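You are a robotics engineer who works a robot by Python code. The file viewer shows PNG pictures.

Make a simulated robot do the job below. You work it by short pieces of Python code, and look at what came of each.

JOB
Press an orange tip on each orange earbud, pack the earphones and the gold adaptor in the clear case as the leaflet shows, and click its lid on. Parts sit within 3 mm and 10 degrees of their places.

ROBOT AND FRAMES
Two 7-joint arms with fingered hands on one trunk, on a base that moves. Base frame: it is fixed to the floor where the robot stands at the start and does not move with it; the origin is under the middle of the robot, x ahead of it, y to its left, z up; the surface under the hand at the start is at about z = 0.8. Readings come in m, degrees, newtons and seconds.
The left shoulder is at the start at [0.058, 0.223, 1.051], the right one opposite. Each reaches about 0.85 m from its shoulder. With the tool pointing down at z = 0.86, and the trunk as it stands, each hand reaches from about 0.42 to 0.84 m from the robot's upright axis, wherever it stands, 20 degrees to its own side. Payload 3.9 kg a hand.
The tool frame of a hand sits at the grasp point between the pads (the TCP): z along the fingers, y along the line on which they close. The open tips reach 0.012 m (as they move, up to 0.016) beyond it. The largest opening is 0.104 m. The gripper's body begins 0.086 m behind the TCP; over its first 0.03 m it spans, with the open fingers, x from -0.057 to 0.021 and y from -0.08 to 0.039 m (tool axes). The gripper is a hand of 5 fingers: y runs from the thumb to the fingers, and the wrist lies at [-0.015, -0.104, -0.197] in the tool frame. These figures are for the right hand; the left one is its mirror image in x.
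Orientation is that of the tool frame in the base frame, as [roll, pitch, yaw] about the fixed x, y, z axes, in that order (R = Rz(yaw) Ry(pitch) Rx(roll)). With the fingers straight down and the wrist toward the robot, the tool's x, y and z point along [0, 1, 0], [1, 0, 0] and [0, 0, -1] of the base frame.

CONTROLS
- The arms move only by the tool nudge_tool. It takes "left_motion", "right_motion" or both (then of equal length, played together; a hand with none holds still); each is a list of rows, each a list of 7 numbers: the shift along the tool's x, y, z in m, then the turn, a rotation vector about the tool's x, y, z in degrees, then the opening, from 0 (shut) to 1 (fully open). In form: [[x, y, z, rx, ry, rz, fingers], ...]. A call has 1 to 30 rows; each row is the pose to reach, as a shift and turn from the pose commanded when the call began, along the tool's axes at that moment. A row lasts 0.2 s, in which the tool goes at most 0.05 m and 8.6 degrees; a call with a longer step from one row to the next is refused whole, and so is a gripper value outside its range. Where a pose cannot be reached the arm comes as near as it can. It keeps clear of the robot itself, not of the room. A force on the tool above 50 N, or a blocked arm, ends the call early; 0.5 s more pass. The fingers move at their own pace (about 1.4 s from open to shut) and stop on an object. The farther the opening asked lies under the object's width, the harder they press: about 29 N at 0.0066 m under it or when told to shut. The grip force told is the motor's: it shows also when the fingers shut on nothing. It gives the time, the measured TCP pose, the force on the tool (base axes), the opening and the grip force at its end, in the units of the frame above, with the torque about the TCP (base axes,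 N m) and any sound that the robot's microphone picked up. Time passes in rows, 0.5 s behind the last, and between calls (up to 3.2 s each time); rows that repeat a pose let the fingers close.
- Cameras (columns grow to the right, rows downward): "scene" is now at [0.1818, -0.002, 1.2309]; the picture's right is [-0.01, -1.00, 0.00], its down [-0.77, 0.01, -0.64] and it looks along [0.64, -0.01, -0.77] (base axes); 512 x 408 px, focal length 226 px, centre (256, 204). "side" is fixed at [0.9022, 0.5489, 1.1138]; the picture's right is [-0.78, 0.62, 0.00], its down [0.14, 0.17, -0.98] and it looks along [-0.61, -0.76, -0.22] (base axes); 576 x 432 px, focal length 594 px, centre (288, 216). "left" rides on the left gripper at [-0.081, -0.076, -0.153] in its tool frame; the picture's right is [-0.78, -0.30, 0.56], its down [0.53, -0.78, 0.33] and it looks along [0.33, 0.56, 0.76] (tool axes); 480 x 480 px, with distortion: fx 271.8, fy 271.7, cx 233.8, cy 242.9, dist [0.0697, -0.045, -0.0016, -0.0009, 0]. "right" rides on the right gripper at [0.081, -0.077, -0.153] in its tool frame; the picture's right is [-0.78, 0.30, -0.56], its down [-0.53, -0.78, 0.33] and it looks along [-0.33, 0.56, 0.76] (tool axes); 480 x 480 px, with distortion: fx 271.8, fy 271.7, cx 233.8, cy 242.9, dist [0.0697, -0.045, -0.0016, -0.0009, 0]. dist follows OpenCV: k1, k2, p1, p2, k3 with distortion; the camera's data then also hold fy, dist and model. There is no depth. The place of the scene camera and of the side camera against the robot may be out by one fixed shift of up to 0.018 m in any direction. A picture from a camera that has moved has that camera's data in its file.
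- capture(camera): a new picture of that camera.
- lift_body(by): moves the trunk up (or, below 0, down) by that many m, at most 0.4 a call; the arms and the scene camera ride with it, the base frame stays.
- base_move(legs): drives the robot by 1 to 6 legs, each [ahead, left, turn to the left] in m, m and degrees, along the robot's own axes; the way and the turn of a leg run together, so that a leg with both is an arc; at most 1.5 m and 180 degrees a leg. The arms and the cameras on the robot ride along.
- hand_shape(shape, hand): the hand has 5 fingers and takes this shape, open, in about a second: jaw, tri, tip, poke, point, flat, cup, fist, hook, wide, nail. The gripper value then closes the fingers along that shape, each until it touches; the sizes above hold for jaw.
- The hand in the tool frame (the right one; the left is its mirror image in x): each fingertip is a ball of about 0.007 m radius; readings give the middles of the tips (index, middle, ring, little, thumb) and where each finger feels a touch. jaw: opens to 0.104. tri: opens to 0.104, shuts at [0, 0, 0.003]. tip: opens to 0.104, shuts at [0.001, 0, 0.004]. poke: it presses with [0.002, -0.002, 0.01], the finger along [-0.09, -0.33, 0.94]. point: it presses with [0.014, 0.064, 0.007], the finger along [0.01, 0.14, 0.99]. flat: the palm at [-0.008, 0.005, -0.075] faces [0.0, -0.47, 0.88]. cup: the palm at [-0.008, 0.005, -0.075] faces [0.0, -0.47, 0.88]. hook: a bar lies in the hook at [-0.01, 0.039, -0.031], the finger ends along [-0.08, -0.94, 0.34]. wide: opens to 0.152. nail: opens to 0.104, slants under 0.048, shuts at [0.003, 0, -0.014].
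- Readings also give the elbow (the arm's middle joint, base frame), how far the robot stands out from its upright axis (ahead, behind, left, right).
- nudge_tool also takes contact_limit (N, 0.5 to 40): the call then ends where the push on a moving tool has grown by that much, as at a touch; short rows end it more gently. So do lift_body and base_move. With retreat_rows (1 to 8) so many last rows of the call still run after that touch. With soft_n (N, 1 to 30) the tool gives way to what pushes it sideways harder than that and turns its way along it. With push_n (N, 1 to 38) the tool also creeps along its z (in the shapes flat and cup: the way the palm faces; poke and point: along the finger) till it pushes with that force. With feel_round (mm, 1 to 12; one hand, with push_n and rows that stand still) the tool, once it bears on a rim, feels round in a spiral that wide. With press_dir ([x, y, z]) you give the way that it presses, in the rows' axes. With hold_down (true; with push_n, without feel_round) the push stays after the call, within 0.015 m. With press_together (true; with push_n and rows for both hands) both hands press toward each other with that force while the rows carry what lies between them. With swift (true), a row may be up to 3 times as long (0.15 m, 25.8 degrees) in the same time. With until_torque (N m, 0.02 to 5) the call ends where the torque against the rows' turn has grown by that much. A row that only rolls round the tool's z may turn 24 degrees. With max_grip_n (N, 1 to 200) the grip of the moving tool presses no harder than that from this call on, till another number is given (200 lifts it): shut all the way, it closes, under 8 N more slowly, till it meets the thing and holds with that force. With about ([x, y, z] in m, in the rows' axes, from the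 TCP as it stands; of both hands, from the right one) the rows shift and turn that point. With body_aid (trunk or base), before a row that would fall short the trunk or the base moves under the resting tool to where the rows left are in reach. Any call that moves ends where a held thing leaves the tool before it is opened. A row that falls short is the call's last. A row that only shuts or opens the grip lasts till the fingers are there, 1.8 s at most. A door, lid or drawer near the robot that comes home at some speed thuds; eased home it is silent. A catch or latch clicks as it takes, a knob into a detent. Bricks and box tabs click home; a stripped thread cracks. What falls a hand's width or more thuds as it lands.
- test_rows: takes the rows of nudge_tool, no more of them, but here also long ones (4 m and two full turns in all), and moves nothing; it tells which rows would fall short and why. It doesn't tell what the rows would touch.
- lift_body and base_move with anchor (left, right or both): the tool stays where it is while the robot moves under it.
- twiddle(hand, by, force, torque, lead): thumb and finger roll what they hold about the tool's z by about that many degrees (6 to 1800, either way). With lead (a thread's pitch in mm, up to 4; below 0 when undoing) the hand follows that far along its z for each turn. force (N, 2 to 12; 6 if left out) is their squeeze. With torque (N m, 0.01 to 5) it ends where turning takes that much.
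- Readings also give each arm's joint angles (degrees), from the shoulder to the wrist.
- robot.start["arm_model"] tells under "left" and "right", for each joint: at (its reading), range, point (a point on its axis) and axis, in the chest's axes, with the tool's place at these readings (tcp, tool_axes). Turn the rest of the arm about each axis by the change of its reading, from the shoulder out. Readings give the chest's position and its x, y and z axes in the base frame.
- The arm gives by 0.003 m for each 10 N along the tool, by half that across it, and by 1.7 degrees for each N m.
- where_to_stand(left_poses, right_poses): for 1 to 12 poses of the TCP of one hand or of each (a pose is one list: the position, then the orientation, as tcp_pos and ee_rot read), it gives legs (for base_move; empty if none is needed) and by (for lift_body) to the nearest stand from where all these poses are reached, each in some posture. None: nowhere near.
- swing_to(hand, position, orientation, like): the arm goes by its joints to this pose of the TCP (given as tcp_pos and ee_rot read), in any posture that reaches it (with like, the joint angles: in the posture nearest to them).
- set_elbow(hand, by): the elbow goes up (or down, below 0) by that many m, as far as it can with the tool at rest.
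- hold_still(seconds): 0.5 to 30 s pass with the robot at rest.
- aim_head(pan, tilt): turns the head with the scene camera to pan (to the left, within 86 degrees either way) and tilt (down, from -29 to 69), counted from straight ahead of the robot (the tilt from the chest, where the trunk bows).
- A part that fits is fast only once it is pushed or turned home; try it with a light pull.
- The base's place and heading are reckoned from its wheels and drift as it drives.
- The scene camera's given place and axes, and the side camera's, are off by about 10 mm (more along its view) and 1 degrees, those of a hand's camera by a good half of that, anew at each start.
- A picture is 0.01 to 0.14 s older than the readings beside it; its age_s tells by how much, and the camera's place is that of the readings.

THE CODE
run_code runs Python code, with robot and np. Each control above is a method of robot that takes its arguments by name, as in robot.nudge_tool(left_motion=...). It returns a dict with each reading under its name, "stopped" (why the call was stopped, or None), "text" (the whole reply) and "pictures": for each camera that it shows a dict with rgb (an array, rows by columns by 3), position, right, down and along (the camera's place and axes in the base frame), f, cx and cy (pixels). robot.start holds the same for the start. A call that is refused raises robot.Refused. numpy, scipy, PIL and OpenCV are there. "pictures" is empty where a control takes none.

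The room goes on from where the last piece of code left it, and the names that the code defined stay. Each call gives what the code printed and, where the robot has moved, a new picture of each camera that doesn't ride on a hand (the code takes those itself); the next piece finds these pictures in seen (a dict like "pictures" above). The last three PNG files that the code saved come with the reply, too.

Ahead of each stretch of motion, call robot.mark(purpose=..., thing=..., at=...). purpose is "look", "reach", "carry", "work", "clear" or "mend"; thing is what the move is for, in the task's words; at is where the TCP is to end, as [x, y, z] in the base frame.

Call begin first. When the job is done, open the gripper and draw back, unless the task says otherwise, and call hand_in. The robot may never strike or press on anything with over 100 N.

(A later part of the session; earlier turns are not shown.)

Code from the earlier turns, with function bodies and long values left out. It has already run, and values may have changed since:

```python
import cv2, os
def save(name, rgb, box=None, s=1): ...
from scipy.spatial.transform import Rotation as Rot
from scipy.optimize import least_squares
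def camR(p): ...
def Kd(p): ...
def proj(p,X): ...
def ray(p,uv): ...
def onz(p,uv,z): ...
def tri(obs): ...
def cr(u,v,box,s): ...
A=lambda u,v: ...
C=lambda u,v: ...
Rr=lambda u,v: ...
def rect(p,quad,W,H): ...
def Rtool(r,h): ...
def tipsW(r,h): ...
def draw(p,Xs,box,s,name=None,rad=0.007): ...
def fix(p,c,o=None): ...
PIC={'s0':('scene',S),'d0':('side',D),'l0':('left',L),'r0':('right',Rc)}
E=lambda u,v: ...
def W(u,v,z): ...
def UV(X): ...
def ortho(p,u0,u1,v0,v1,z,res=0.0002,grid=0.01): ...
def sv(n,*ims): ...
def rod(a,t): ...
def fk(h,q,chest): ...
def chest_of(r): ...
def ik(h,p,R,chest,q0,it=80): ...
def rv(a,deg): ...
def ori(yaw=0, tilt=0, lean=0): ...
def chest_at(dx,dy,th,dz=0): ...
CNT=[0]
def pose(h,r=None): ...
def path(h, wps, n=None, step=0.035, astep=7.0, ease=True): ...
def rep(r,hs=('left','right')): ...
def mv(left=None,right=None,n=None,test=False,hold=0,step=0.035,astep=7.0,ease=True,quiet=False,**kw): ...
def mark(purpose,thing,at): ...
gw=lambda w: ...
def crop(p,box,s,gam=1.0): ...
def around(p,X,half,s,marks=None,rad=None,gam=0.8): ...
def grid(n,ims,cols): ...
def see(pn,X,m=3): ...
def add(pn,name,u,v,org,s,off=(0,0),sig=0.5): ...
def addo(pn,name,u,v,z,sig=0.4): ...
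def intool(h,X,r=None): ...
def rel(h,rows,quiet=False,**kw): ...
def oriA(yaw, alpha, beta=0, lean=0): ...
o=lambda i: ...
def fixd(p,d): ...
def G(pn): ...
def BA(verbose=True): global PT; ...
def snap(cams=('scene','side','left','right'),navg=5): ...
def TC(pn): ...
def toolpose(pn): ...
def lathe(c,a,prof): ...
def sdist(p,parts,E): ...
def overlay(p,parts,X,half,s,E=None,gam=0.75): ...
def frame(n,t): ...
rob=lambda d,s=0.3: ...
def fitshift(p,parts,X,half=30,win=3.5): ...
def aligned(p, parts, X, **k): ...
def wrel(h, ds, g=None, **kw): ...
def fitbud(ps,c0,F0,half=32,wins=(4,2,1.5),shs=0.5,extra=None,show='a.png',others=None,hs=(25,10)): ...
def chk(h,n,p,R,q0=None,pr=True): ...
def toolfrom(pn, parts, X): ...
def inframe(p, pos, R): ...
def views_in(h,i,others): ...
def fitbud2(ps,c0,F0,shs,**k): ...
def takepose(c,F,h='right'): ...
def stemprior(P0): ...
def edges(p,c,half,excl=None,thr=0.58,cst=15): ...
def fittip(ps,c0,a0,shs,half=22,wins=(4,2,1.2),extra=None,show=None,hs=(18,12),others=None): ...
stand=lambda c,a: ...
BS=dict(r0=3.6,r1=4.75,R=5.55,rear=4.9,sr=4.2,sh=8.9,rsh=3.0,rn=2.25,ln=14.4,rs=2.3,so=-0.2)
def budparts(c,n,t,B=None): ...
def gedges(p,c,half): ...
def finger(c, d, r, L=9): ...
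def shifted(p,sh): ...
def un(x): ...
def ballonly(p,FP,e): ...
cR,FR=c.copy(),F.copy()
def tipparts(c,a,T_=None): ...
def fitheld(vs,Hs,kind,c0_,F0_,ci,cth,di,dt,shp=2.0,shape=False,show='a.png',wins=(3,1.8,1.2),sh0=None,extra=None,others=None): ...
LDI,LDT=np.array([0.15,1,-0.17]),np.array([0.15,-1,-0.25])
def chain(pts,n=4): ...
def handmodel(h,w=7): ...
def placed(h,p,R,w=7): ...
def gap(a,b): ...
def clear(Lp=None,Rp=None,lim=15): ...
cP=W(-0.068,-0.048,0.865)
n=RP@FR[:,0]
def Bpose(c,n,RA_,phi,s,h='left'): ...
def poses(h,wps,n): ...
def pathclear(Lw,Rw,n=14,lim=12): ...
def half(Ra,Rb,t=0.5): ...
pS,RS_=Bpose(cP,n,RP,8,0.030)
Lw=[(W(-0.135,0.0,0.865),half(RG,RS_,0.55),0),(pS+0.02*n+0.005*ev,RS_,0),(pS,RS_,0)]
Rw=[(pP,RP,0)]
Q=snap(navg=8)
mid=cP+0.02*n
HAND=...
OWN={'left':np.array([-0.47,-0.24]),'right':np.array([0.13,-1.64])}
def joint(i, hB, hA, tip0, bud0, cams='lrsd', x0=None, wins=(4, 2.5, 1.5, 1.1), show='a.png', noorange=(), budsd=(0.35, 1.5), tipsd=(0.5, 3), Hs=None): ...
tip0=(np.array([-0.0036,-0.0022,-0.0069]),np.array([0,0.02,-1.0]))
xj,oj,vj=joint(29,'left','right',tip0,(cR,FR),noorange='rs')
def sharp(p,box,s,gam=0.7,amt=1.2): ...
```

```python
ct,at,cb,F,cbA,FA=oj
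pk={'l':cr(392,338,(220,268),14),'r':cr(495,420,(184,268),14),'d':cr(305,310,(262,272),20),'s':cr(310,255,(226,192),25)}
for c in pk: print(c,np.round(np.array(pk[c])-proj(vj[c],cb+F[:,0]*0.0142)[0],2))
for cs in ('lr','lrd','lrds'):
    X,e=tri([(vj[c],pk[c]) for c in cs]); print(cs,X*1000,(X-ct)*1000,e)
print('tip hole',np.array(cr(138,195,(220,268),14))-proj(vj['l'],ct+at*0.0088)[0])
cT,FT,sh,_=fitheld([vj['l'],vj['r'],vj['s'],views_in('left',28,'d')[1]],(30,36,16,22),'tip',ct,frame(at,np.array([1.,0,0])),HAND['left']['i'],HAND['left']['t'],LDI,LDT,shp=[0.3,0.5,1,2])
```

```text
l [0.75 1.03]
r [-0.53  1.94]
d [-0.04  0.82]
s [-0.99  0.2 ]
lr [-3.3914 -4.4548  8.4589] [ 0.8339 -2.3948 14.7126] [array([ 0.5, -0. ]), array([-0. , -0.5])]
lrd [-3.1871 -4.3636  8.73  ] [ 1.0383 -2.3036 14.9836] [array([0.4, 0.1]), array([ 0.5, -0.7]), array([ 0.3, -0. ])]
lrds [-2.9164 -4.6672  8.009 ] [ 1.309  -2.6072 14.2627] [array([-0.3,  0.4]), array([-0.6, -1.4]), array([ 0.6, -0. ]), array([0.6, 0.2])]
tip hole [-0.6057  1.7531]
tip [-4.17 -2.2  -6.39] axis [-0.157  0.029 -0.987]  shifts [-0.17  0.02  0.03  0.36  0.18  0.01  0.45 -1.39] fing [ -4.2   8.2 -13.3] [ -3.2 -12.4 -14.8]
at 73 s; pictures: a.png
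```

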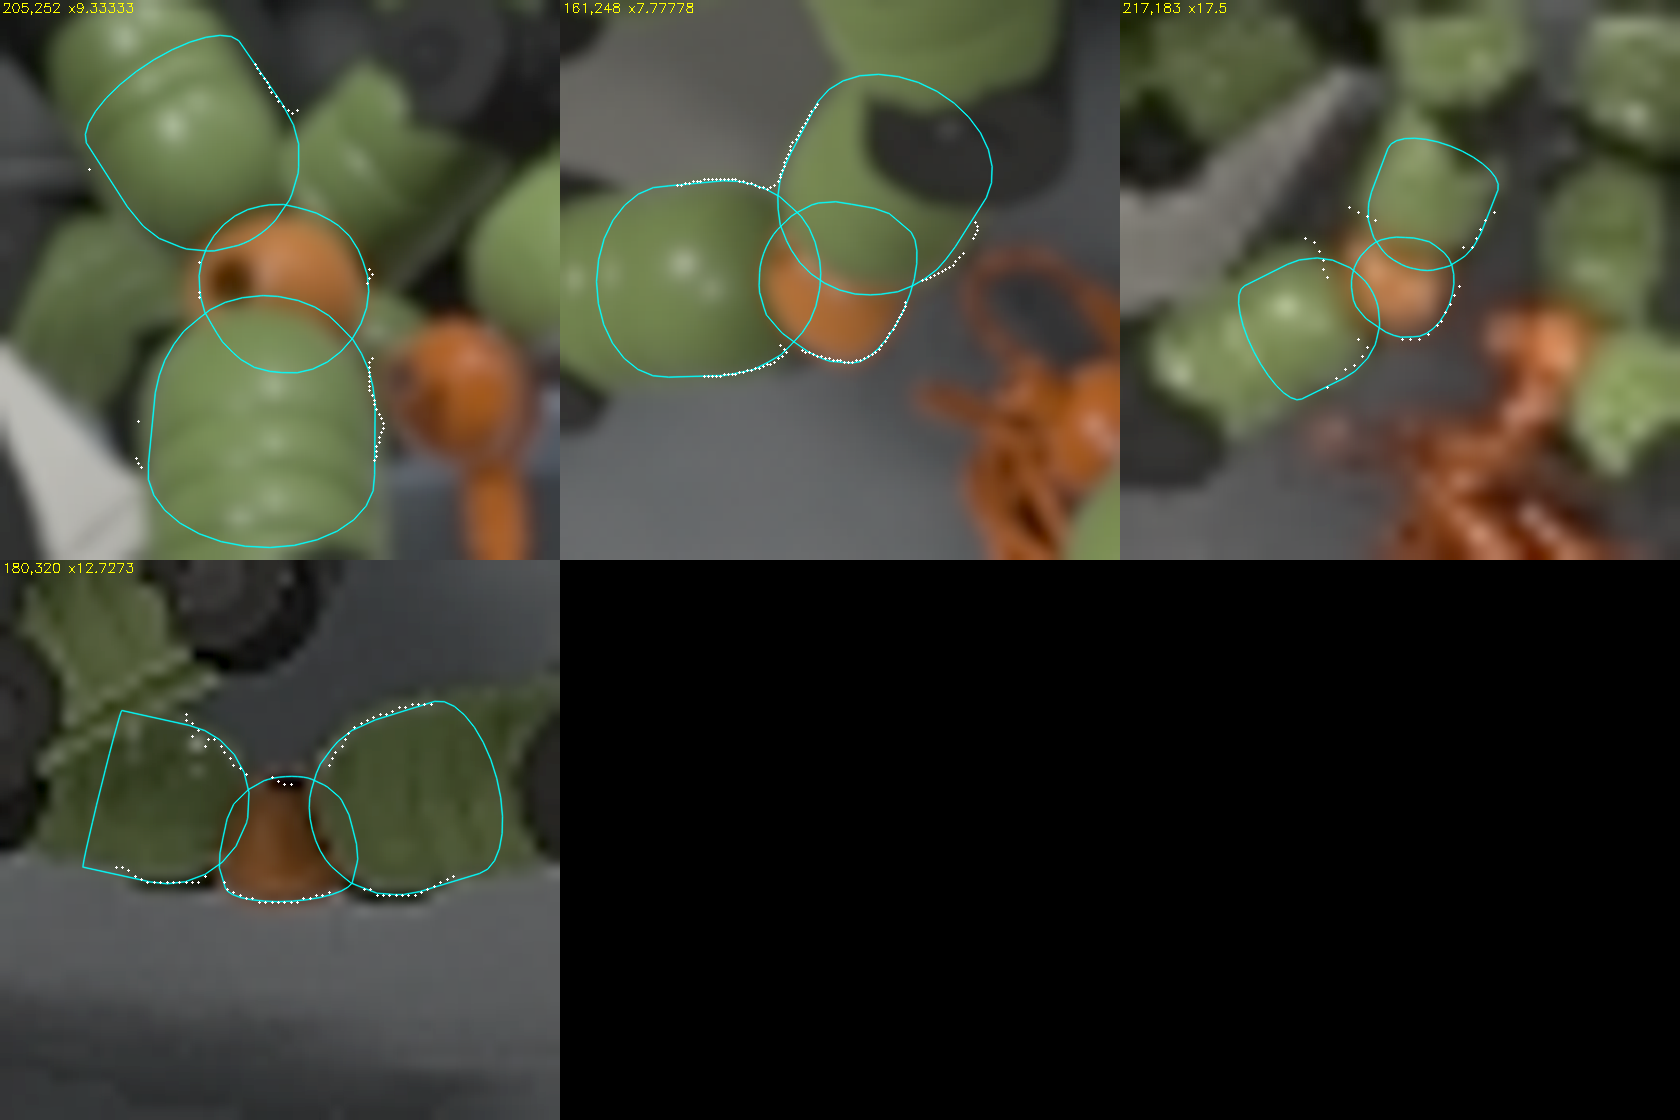

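```python
mark('work','orange tip',pose('left')[0]+pose('left')[1]@np.array([0.0006,-0.0022,0.02]))
r=rel('left',[[0.0004,-0.0015,0.004,0,0,0,0],[0.0006,-0.0022,0.008,0,0,0,0],[0.0006,-0.0022,0.0105,0,0,0,0]])
Q=snap(navg=8)
grid('a.png',[sharp(PIC['l30'][1],(205,250,285,330),8),sharp(PIC['r30'][1],(180,255,260,335),8),sharp(PIC['d30'][1],(258,266,298,306),16,amt=0),sharp(PIC['s30'][1],(224,188,256,220),20,amt=0.3)],2)
```

```text
stopped: None | clock 74.3 | {'left_touch': [[-0.0019, 0.003, -0.0093], None, None, None, [-0.0013, -0.0065, -0.0099]], 'right_touch': [[0.0014, 0.0034, -0.0076], None, None, None, [0.0011, -0.0063, -0.008]], "left joints allow a turn about the tool's z of": [160.0, -20.0]}
left uvz [-79.5673 -50.2703 873.    ] rot [131.0, 5.7, 15.7] F [-0.1, -0.5, -0.4] T [-0.01, 0.04, 0.04] w 0.005 gf 6.8 idx [-0.003, 0.0077, -0.0131] th [-0.003, -0.013, -0.0139] q [41.9, 34.0, -33.3, 105.2, 106.1, -43.2, -47.1]
snap 30
at 74 s; pictures: scene, side, a.png
```

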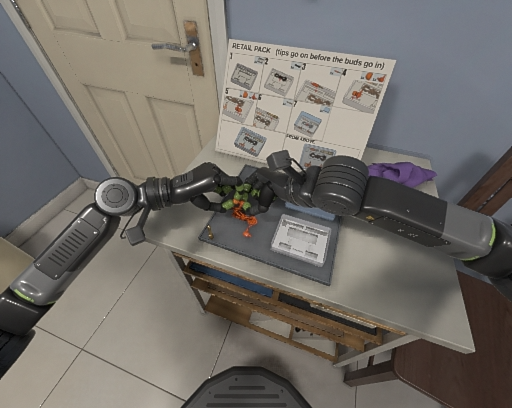

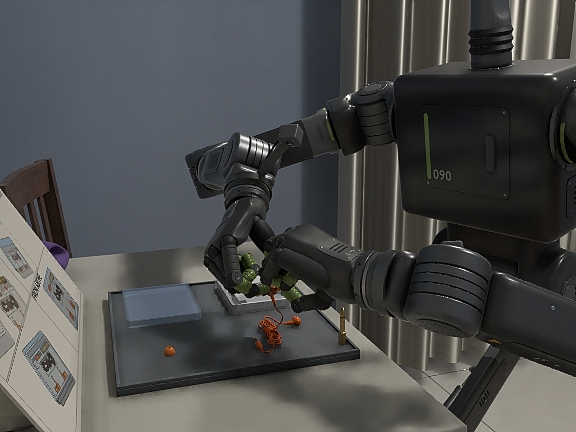

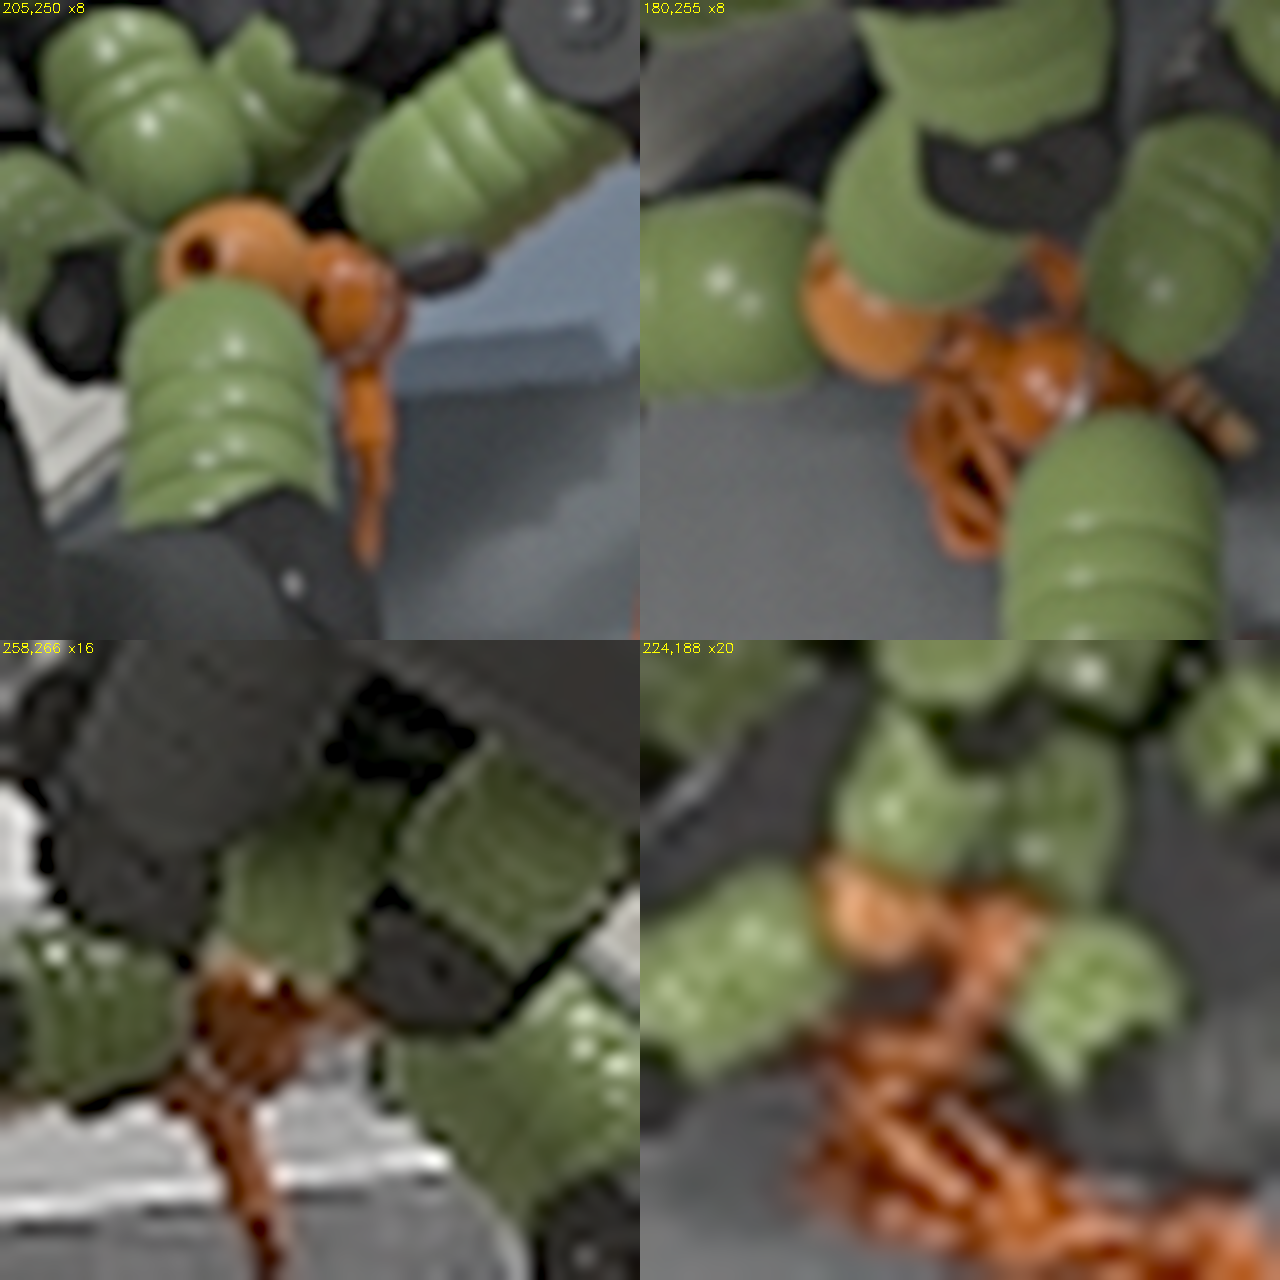

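```python
def track(pa,pb,uv,guess,half=7,scale=1.0,rng=4):
    a=pa['rgb'].astype(np.float32); b=pb['rgb'].astype(np.float32)
    g=np.stack(np.meshgrid(np.arange(-half,half+1),np.arange(-half,half+1)),-1).astype(np.float32)
    def samp(im,c,s): m=(g*s+c).astype(np.float32); x=cv2.remap(im,m[...,0],m[...,1],cv2.INTER_CUBIC); return x/(x.mean()+1e-6)
    A_=samp(a,np.array(uv),1.0); best=None
    cost=lambda d: np.minimum(((samp(b,np.array(guess)+d,scale)-A_)**2).sum(-1),0.15).mean()
    c=np.zeros(2)
    for st_,rr in ((0.5,rng),(0.1,0.6)):
        ds=[c+np.array([i,j]) for i in np.arange(-rr,rr+1e-6,st_) for j in np.arange(-rr,rr+1e-6,st_)]
        cs=[cost(d) for d in ds]; c=ds[int(np.argmin(cs))]
    return np.array(guess)+c,min(cs)
def moved(i0,i1,vj,feats,d0,hB='left'):
    # feats: (cam, point in B's frame at i0, half); d0: expected shift of B in its frame
    ob=[]
    for c,X,hf in feats:
        sg=-1 if c==hB[0] else 1; p=vj[c]; z0=(X-p['position'])@p['along']; z1=(X+sg*d0-p['position'])@p['along']
        uv,cs=track(PIC[c+str(i0)][1],PIC[c+str(i1)][1],proj(p,X)[0],proj(p,X+sg*d0)[0],hf,z0/z1); ob.append((p,X,sg,uv)); print(c,np.round(uv-proj(p,X+sg*d0)[0],1),round(float(cs),3),end='; ')
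    s=least_squares(lambda d: np.concatenate([proj(p,X+sg*(d0+d/1000))[0]-uv for p,X,sg,uv in ob]),np.zeros(3),loss='soft_l1',f_scale=0.4)
    print('\nshift',np.round(d0*1000+s.x,2),'res',np.round(s.fun,1)); return d0+s.x/1000
pB,RB_=toolpose('l29'); pA,RA_=toolpose('r29'); tAB=(pA-pB)@RB_+xj[:3]/1000; RAB=RB_.T@RA_
feats=[('l',cb+F[:,1]*0.007,6),('l',tAB+RAB@HAND['right']['t'],10),('r',ct+at*0.003+np.array([-0.003,0,0]),6),('r',HAND['left']['t'],10),('s',HAND['left']['t'],5),('s',ct+at*0.004,3)]
dm=moved(29,30,vj,feats,np.array([0.0006,-0.0022,0.0105]))
```

```text
l [0.3 0.4] 0.086; l [ 0.2 -0.7] 0.01; r [ 0.4 -0.4] 0.008; r [0.8 0. ] 0.005; s [-0.2  0.1] 0.05; s [-0.3  0.2] 0.045; 
shift [ 0.95 -2.22 10.78] res [-0.1 -0.7 -0.   0.3  0.1  0.1 -0.3 -0.2  0.3 -0.2  0.4 -0.3]
at 74 s; pictures: none, as the robot has not moved
```

```python
pb=pose('left')
r=rel('left',[[-0.0003,0,z,0,0,0,0] for z in [0.002,0.003,0.004,0.005,0.006,0.007,0.008,0.009,0.010]],contact_limit=4)
print(r['text'][-400:]); print('F tool',pose('left')[1].T@np.array(r['left_wrist_force']),r['right_wrist_force'],(pose('left')[0]-pb[0])@pb[1]*1000)
Q=snap(navg=8)
def view4(i,name='a.png'):
    grid(name,[sharp(PIC['l%d'%i][1],(205,250,285,330),8),sharp(PIC['r%d'%i][1],(180,255,260,335),8),sharp(PIC['d%d'%i][1],(258,266,298,306),16,amt=0),sharp(PIC['s%d'%i][1],(224,188,256,220),20,amt=0.3)],2)
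view4(CNT[0])
```

```text
stopped: stopped in row 9 (left hand): the force on the tool changed by as much as was asked; the commanded pose now lies on the row's line, as far along as the tool got | clock 76.8 | {'left_touch': [[-0.0025, 0.0031, -0.0097], None, None, None, [-0.0034, -0.0068, -0.0117]], 'right_touch': [[0.0015, 0.0037, -0.0077], None, None, None, [0.0002, -0.0067, -0.008]], "left joints allow a turn about the tool's z of": [160.0, -20.0], 'stopped in row 9 (left hand)': "the force on the tool changed by as much as was asked; the commanded pose now lies on the row's line, as far along as the tool got"}
left uvz [-74.202  -47.4946 867.9   ] rot [131.0, 5.7, 15.7] F [-0.2, 0.9, 0.4] T [0.04, 0.01, 0.0] w 0.0054 gf 5.9 idx [-0.0049, 0.0078, -0.0147] th [-0.003, -0.013, -0.0139] q [41.8, 33.1, -33.9, 104.6, 105.5, -42.9, -47.4]
6, 0.216]
robot x, y, heading: [-0.0, 0.0014, -0.2]
stands out: [0.548, 0.423, 0.471, 0.495]
chest position: [0.0211, 0.0007, 1.0582]
chest axes: [[0.9859, 0.0, -0.1676], [0.0, 1.0, 0.0], [0.1676, 0.0, 0.9859]]
head pan, tilt: [-0.6, 40.6]
stopped in row 9 (left hand): the force on the tool changed by as much as was asked; the commanded pose now lies on the row's line, as far along as the tool got
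F tool [ 0.011  -0.2997 -0.9592] [-0.2, -0.6, -0.7] [-0.4385  0.0126  7.8935]
snap 31
at 77 s; pictures: scene, side, a.png
```

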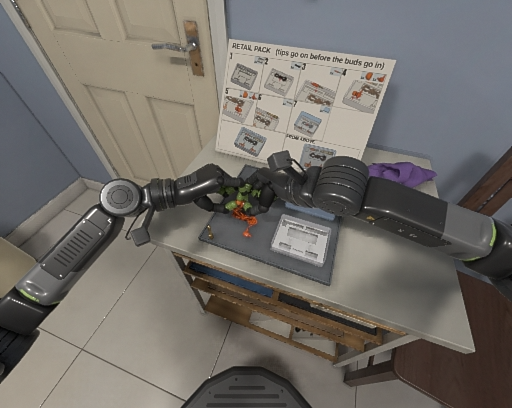

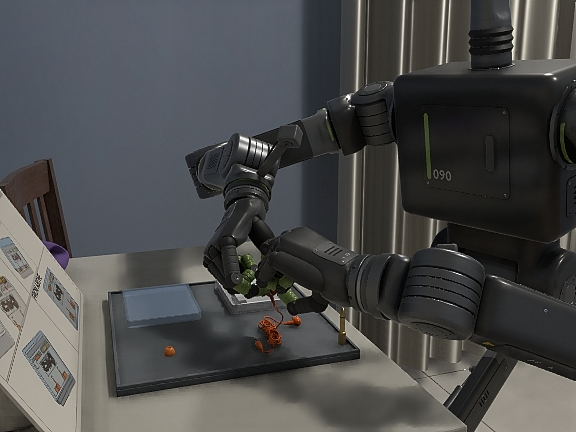

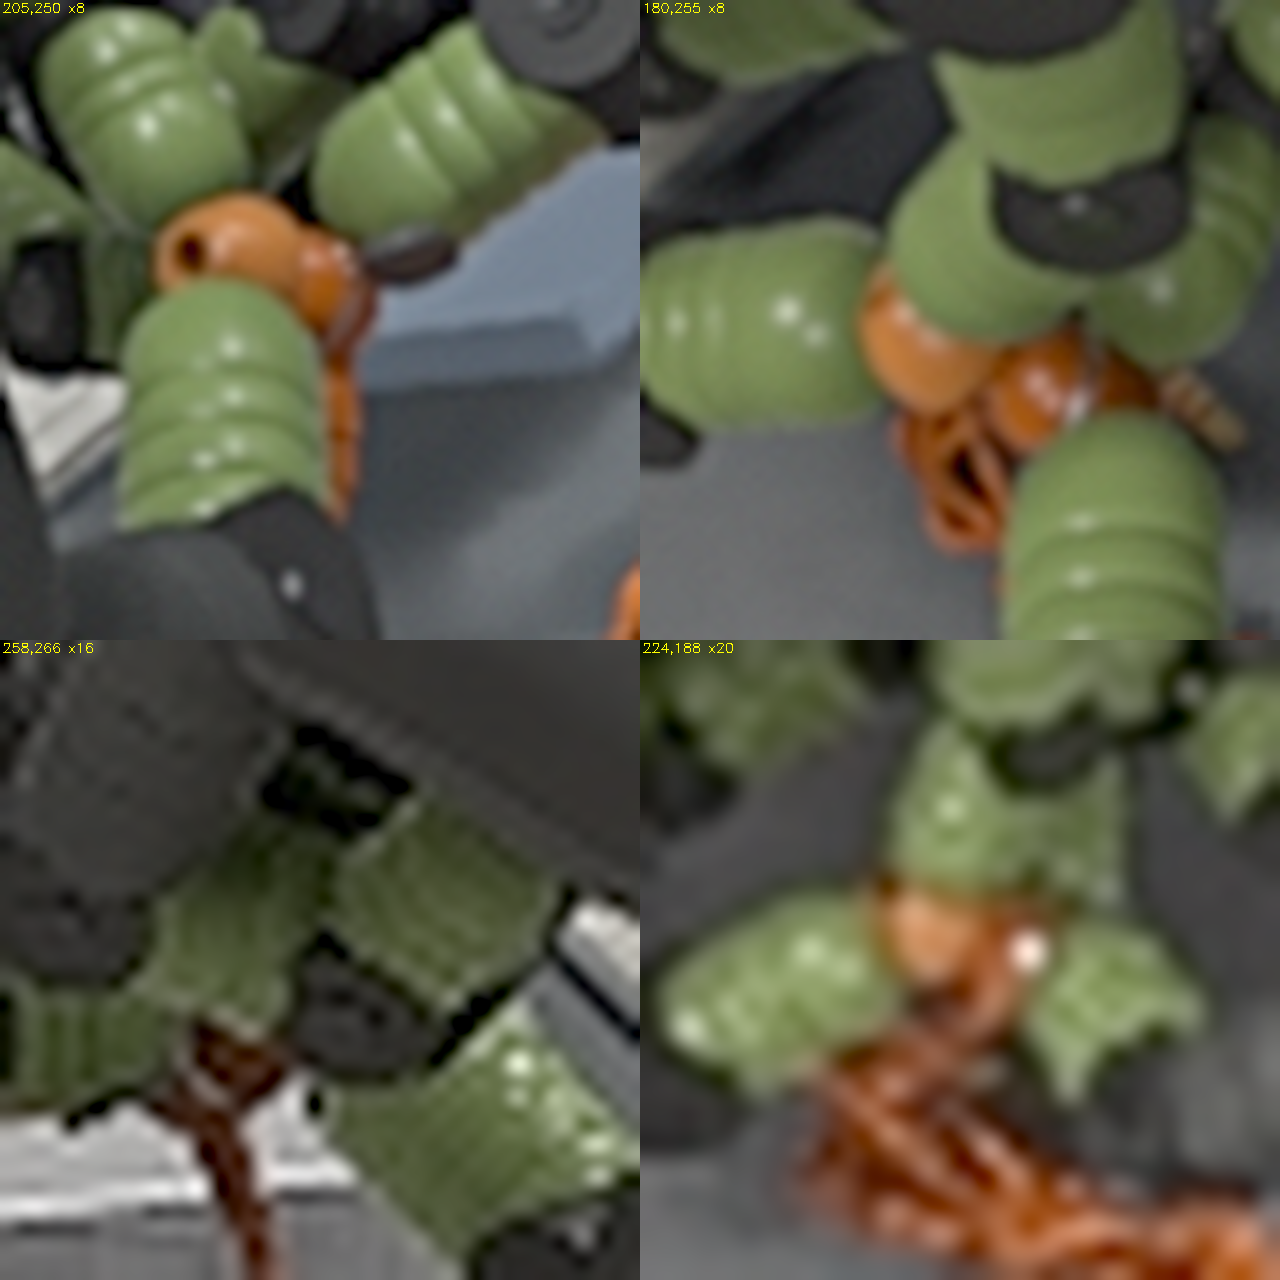

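```python
pb2=pose('left')
r=rel('left',[[0,0,0,0,0,0,0]]*5,push_n=7,max_grip_n=11)
print('F tool',pose('left')[1].T@np.array(r['left_mean force']),(pose('left')[0]-pb[0])@pb[1]*1000)
Q=snap(navg=8); view4(CNT[0])
```

```text
stopped: None | clock 78.0 | {'left_mean force': [-0.09, 2.91, 1.85], 'left_touch': [[-0.003, 0.0033, -0.0088], None, None, None, [-0.0018, -0.0088, -0.0101]], 'right_mean force': [0.26, -3.08, -1.75], 'right_touch': [[0.0006, 0.004, -0.0079], None, None, None, [0.0017, -0.0074, -0.0083]], "left joints allow a turn about the tool's z of": [150.0, -20.0]}
left uvz [-72.3708 -44.9853 867.1   ] rot [130.9, 5.7, 15.7] F [-0.9, 4.6, 3.3] T [0.01, 0.0, 0.01] w 0.0049 gf 10.9 idx [-0.0049, 0.0078, -0.0147] th [-0.003, -0.013, -0.0139] q [41.8, 32.8, -34.0, 104.3, 105.3, -42.7, -47.7]
F tool [ 0.5136 -0.4061 -3.3867] [ 0.5694  1.4257 10.5912]
snap 32
at 78 s; pictures: scene, side, a.png
```

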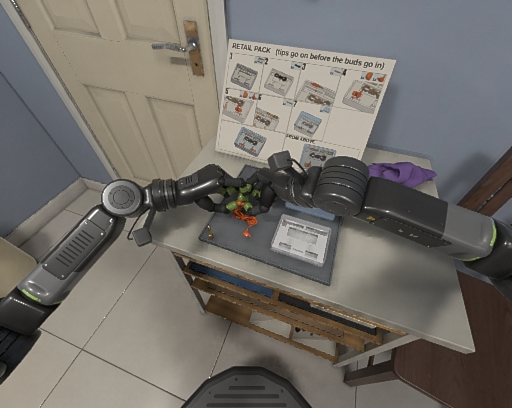

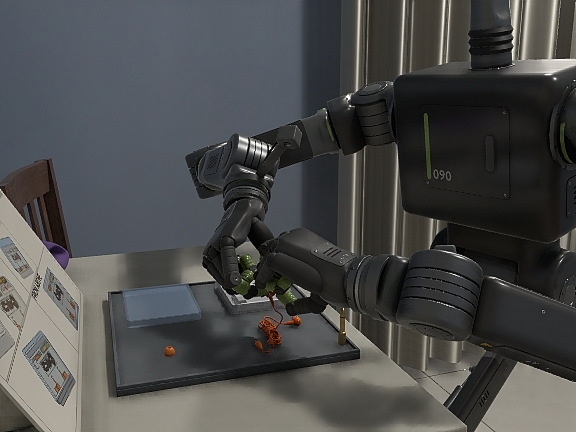

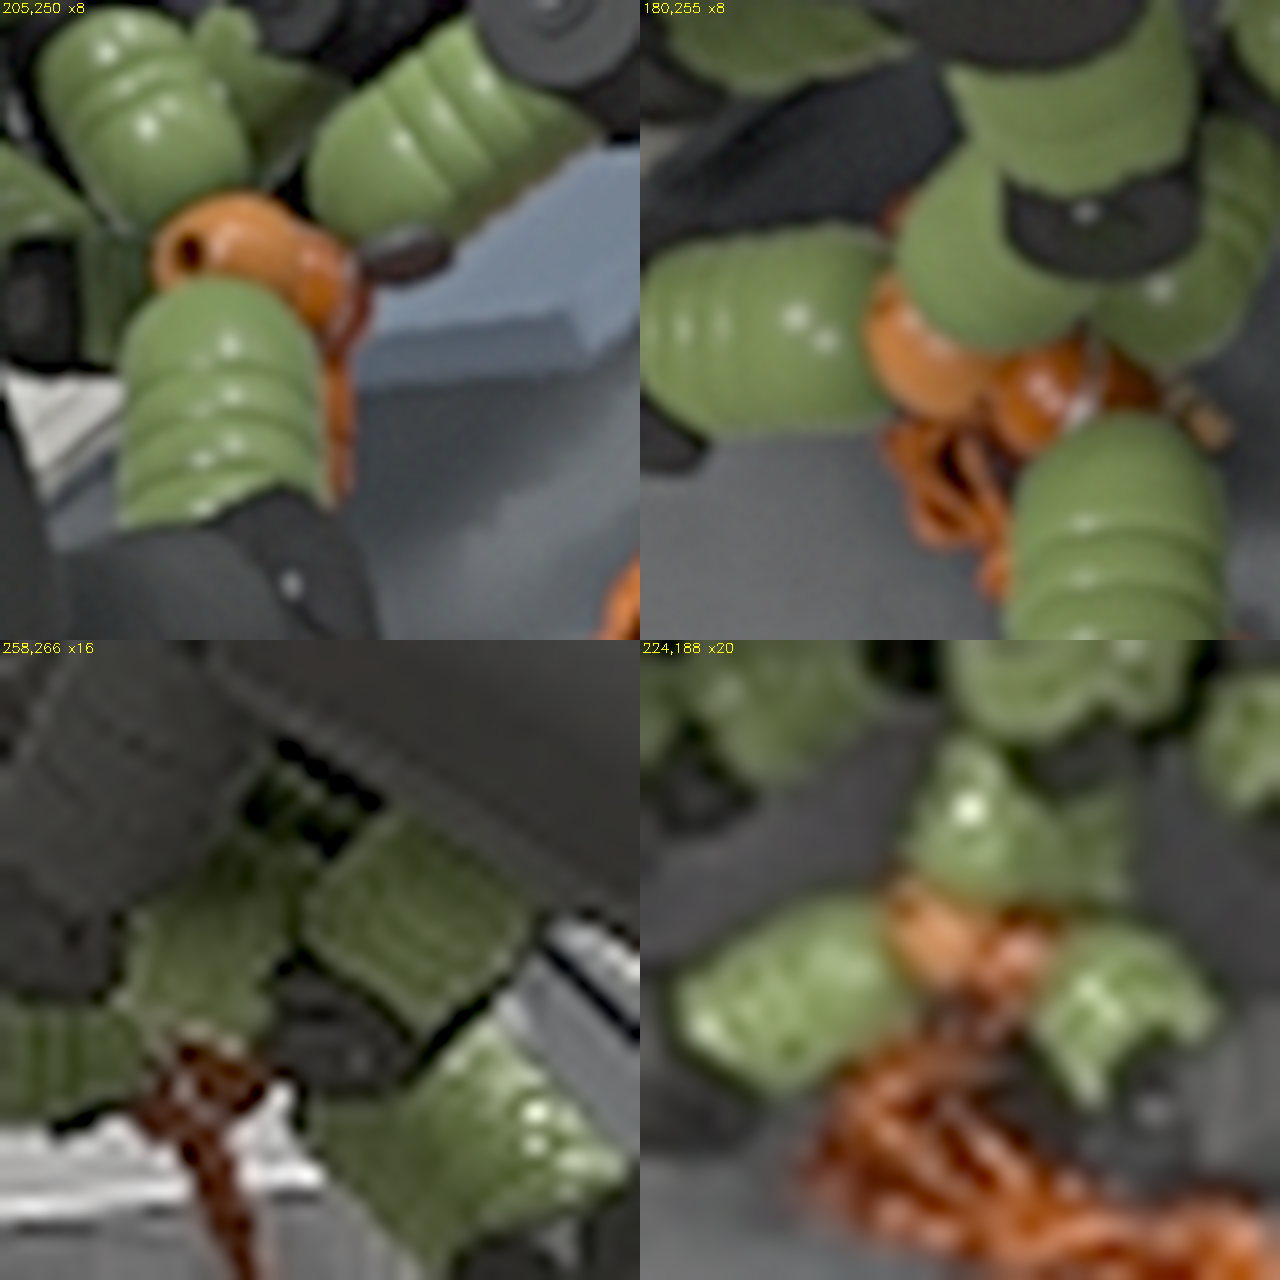

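```python
def rel2(i0,i1,vj,featsT,featsB,guess):
    # displacement of the tip relative to the bud, from patches on each, per camera
    ob=[]
    for c in 'lr':
        p=vj[c]; out=[]
        for (X,hf),sg in ((featsT[c],1 if c=='r' else 0),(featsB[c],-1 if c=='l' else 0)):
            z0=(X-p['position'])@p['along']; z1=(X+sg*guess-p['position'])@p['along']
            uv,cs=track(PIC[c+str(i0)][1],PIC[c+str(i1)][1],proj(p,X)[0],proj(p,X+sg*guess)[0],hf,z0/z1); out.append((X,sg,uv)); print(c,np.round(uv-proj(p,X+sg*guess)[0],1),round(float(cs),3),end='; ')
        ob.append((p,out))
    def f(d):
        res=[]
        for p,out in ob:
            e=[proj(p,X+sg*(guess+d/1000))[0]-uv for X,sg,uv in out]; res.append(e[0]-e[1])
        return np.concatenate(res)
    s=least_squares(f,np.zeros(3)); print('\nrel',guess*1000+s.x,np.round(s.fun,1))
fT={'l':(ct+at*0.007,5),'r':(ct+at*0.004+np.array([-0.0035,0,0]),4)}; fB={'l':(cb+F[:,1]*0.004+np.array([-0.002,0,0]),5),'r':(cb+F[:,0]*0.004+np.array([-0.002,0.002,0]),5)}
rel2(29,30,vj,fT,fB,np.array([0.0006,-0.0022,0.0105]))
rel2(29,31,vj,fT,fB,np.array([0.0006,-0.0022,0.0175]))
rel2(29,32,vj,fT,fB,np.array([0.0006,-0.0022,0.018]))
grid('a.png',[sharp(PIC['r%d'%i][1],(196,278,246,318),14) for i in (30,32)]+[sharp(PIC['l%d'%i][1],(218,266,268,306),14) for i in (30,32)],2)
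save('b.png',PIC['l25'][1]['rgb'],(165,0,285,125),7)
```

```text
l [0. 0.] 0.001; l [ 0.1 -0.7] 0.051; r [ 0.3 -0.4] 0.001; r [-0.1  0.1] 0.011; 
rel [ 1.1171 -2.438  10.8026] [-0.1  0.   0.   0.1]
l [-1.  -0.3] 0.017; l [ 1.2 -1.5] 0.084; r [-2.2 -1.6] 0.002; r [0.1 0.8] 0.052; 
rel [ 1.7604 -2.9363 15.897 ] [ 0.1 -0.  -0.  -0.1]
l [-1.1 -0.4] 0.014; l [ 1.  -1.5] 0.092; r [-1.9 -1. ] 0.003; r [0.4 1.2] 0.05; 
rel [ 1.6391 -2.9133 16.4153] [ 0.1 -0.  -0.  -0.1]
at 78 s; pictures: a.png, b.png
```

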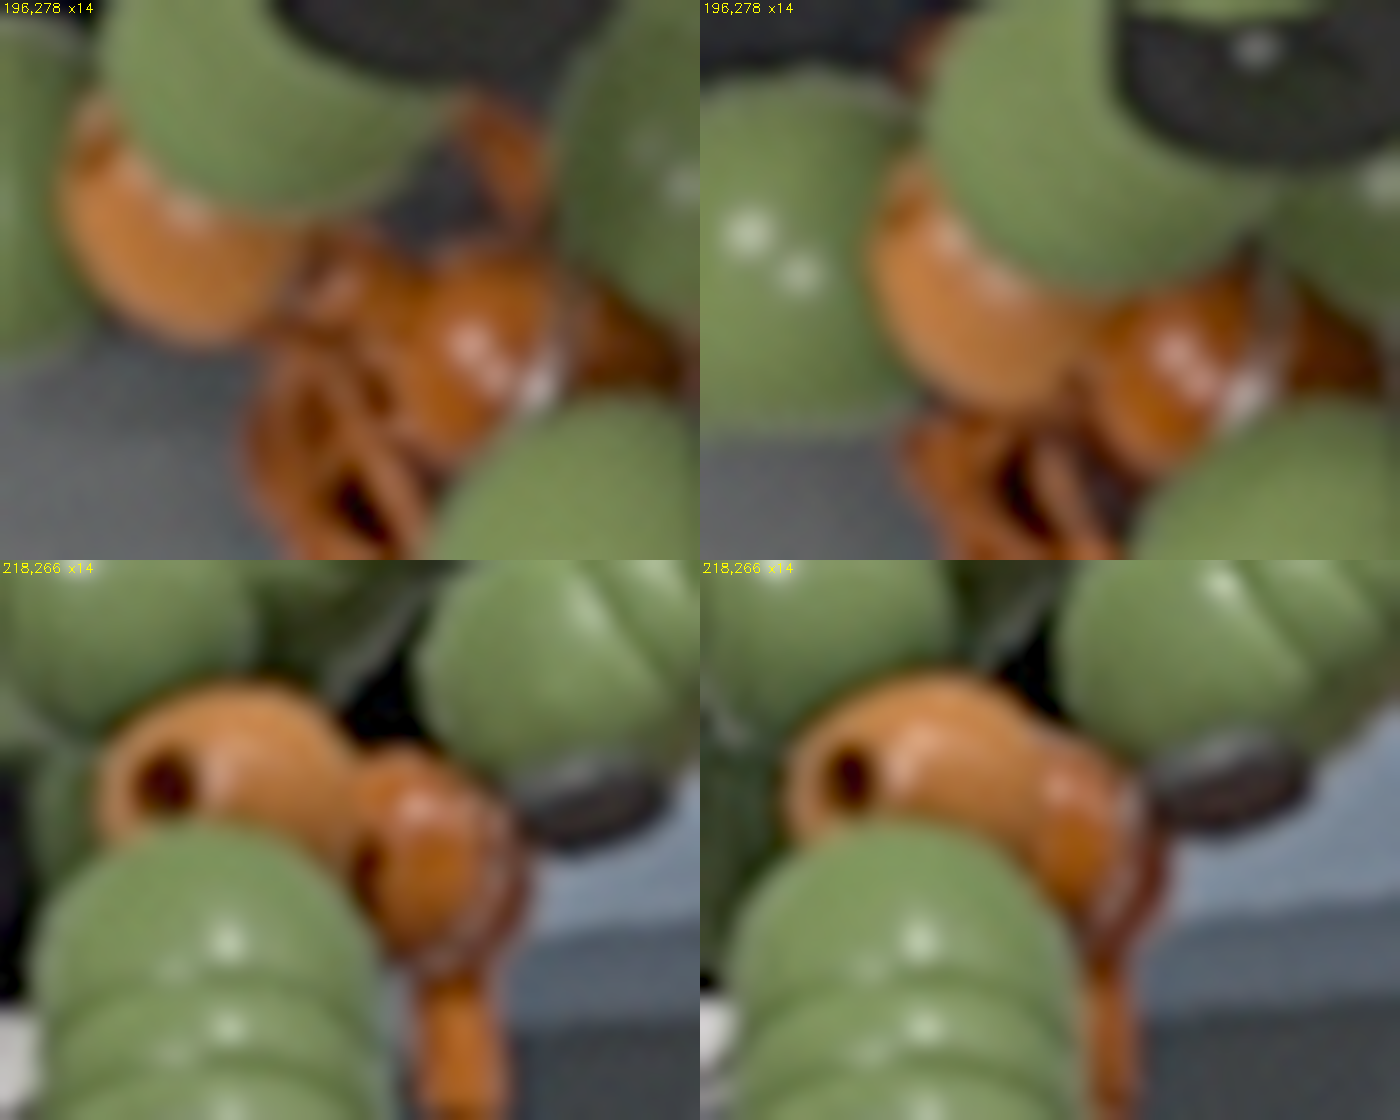

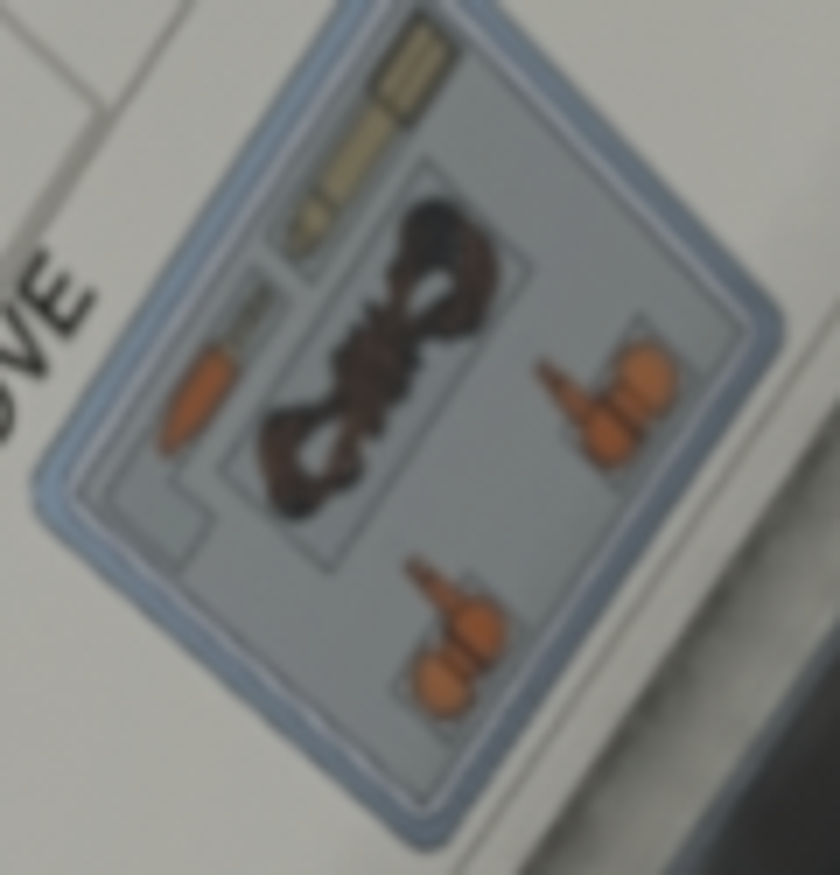

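```python
r=rel('right',[[0,0,0,0,0,0,0]]*2,max_grip_n=22,quiet=True)
r=rel('left',[[0,0,0,0,0,0,0]]*8,push_n=11,max_grip_n=14)
print('F tool',pose('left')[1].T@np.array(r['left_wrist_force']),(pose('left')[0]-pb[0])@pb[1]*1000,r['right_grasp_force'])
Q=snap(navg=8); view4(CNT[0])
rel2(29,CNT[0],vj,fT,fB,np.array([0.0012,-0.0026,0.018]))
```

```text
stopped: None | clock 80.6 | {'left_mean force': [-1.14, 6.39, 3.8], 'left_touch': [[-0.0055, 0.0037, -0.0115], None, None, None, [-0.0033, -0.0068, -0.0148]], 'right_mean force': [1.12, -6.38, -3.9], 'right_touch': [[0.0016, 0.0038, -0.0071], None, None, None, [0.001, -0.0071, -0.008]], "left joints allow a turn about the tool's z of": [150.0, -20.0], 'heard': 'snap'}
left uvz [-67.6707 -42.9955 862.1   ] rot [130.9, 5.7, 15.7] F [-1.1, 5.8, 3.5] T [-0.05, 0.04, 0.0] w 0.0048 gf 14.0 idx [-0.0072, 0.0067, -0.0149] th [-0.0014, -0.0106, -0.0161] q [41.7, 31.9, -34.5, 103.6, 104.8, -42.5, -48.1]
F tool [ 0.1604 -1.18   -6.7588] [-0.1157  0.8383 17.6789] 21.8
snap 33
l [-1.3 -1. ] 0.055; l [-2.9 -2.8] 0.105; r [2.3 2.6] 0.089; r [-1.4 -0.5] 0.125; 
rel [ 1.3413 -3.1277 21.1776] [ 0.9 -0.1 -0.1 -0.7]
at 81 s; pictures: scene, side, a.png
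```

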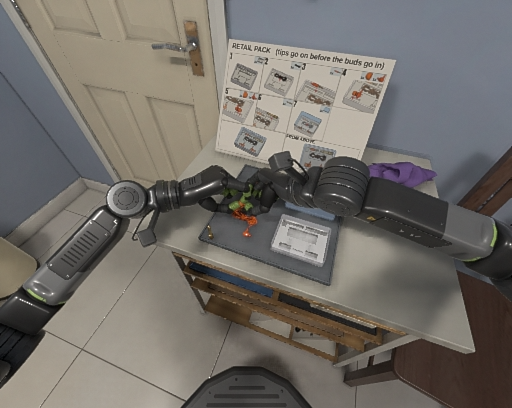

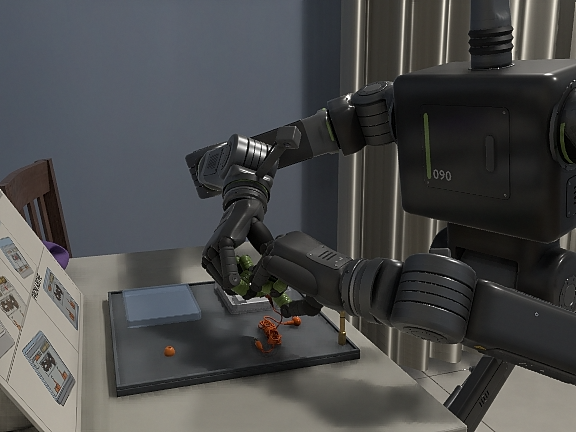

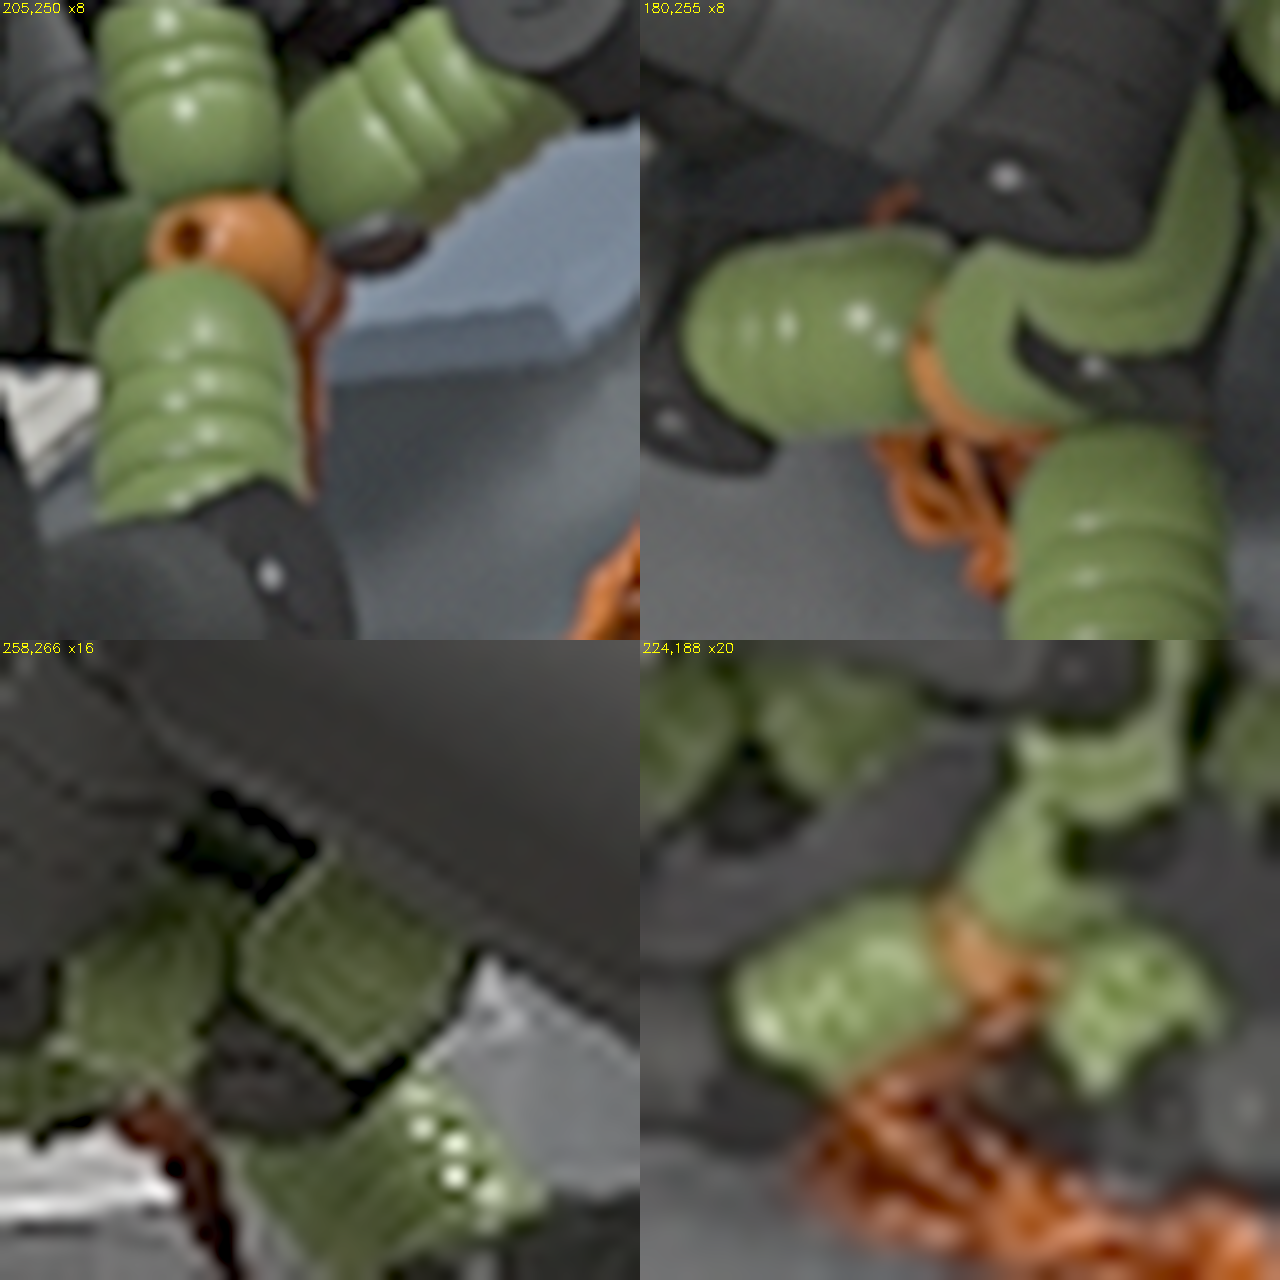

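```python
r=rel('left',[[0,0,-z,0,0,0,0] for z in [0.002,0.004,0.005,0.006,0.006,0.006]],max_grip_n=4)
print('F tool',pose('left')[1].T@np.array(r['left_mean force']))
Q=snap(navg=5); view4(CNT[0])
```

```text
stopped: None | clock 82.0 | {'left_mean force': [0.09, 2.04, 0.95], 'left_touch': [[-0.003, 0.0023, -0.0109], None, None, None, [-0.0041, -0.0068, -0.0143]], 'right_mean force': [-0.02, -2.42, -1.17], 'right_touch': [[0.0007, 0.0028, -0.007], None, None, None, [0.0002, -0.0071, -0.0086]], "left joints allow a turn about the tool's z of": [150.0, -20.0]}
left uvz [-70.5477 -43.8688 864.3   ] rot [130.9, 5.7, 15.8] F [0.2, 1.6, 0.3] T [0.0, 0.0, 0.0] w 0.0049 gf 3.6 idx [-0.0044, 0.0086, -0.0135] th [-0.0041, -0.0125, -0.0152] q [41.7, 32.4, -34.1, 104.0, 105.0, -42.8, -47.8]
F tool [ 0.5445 -0.5065 -2.1258]
snap 34
at 82 s; pictures: scene, side, a.png
```

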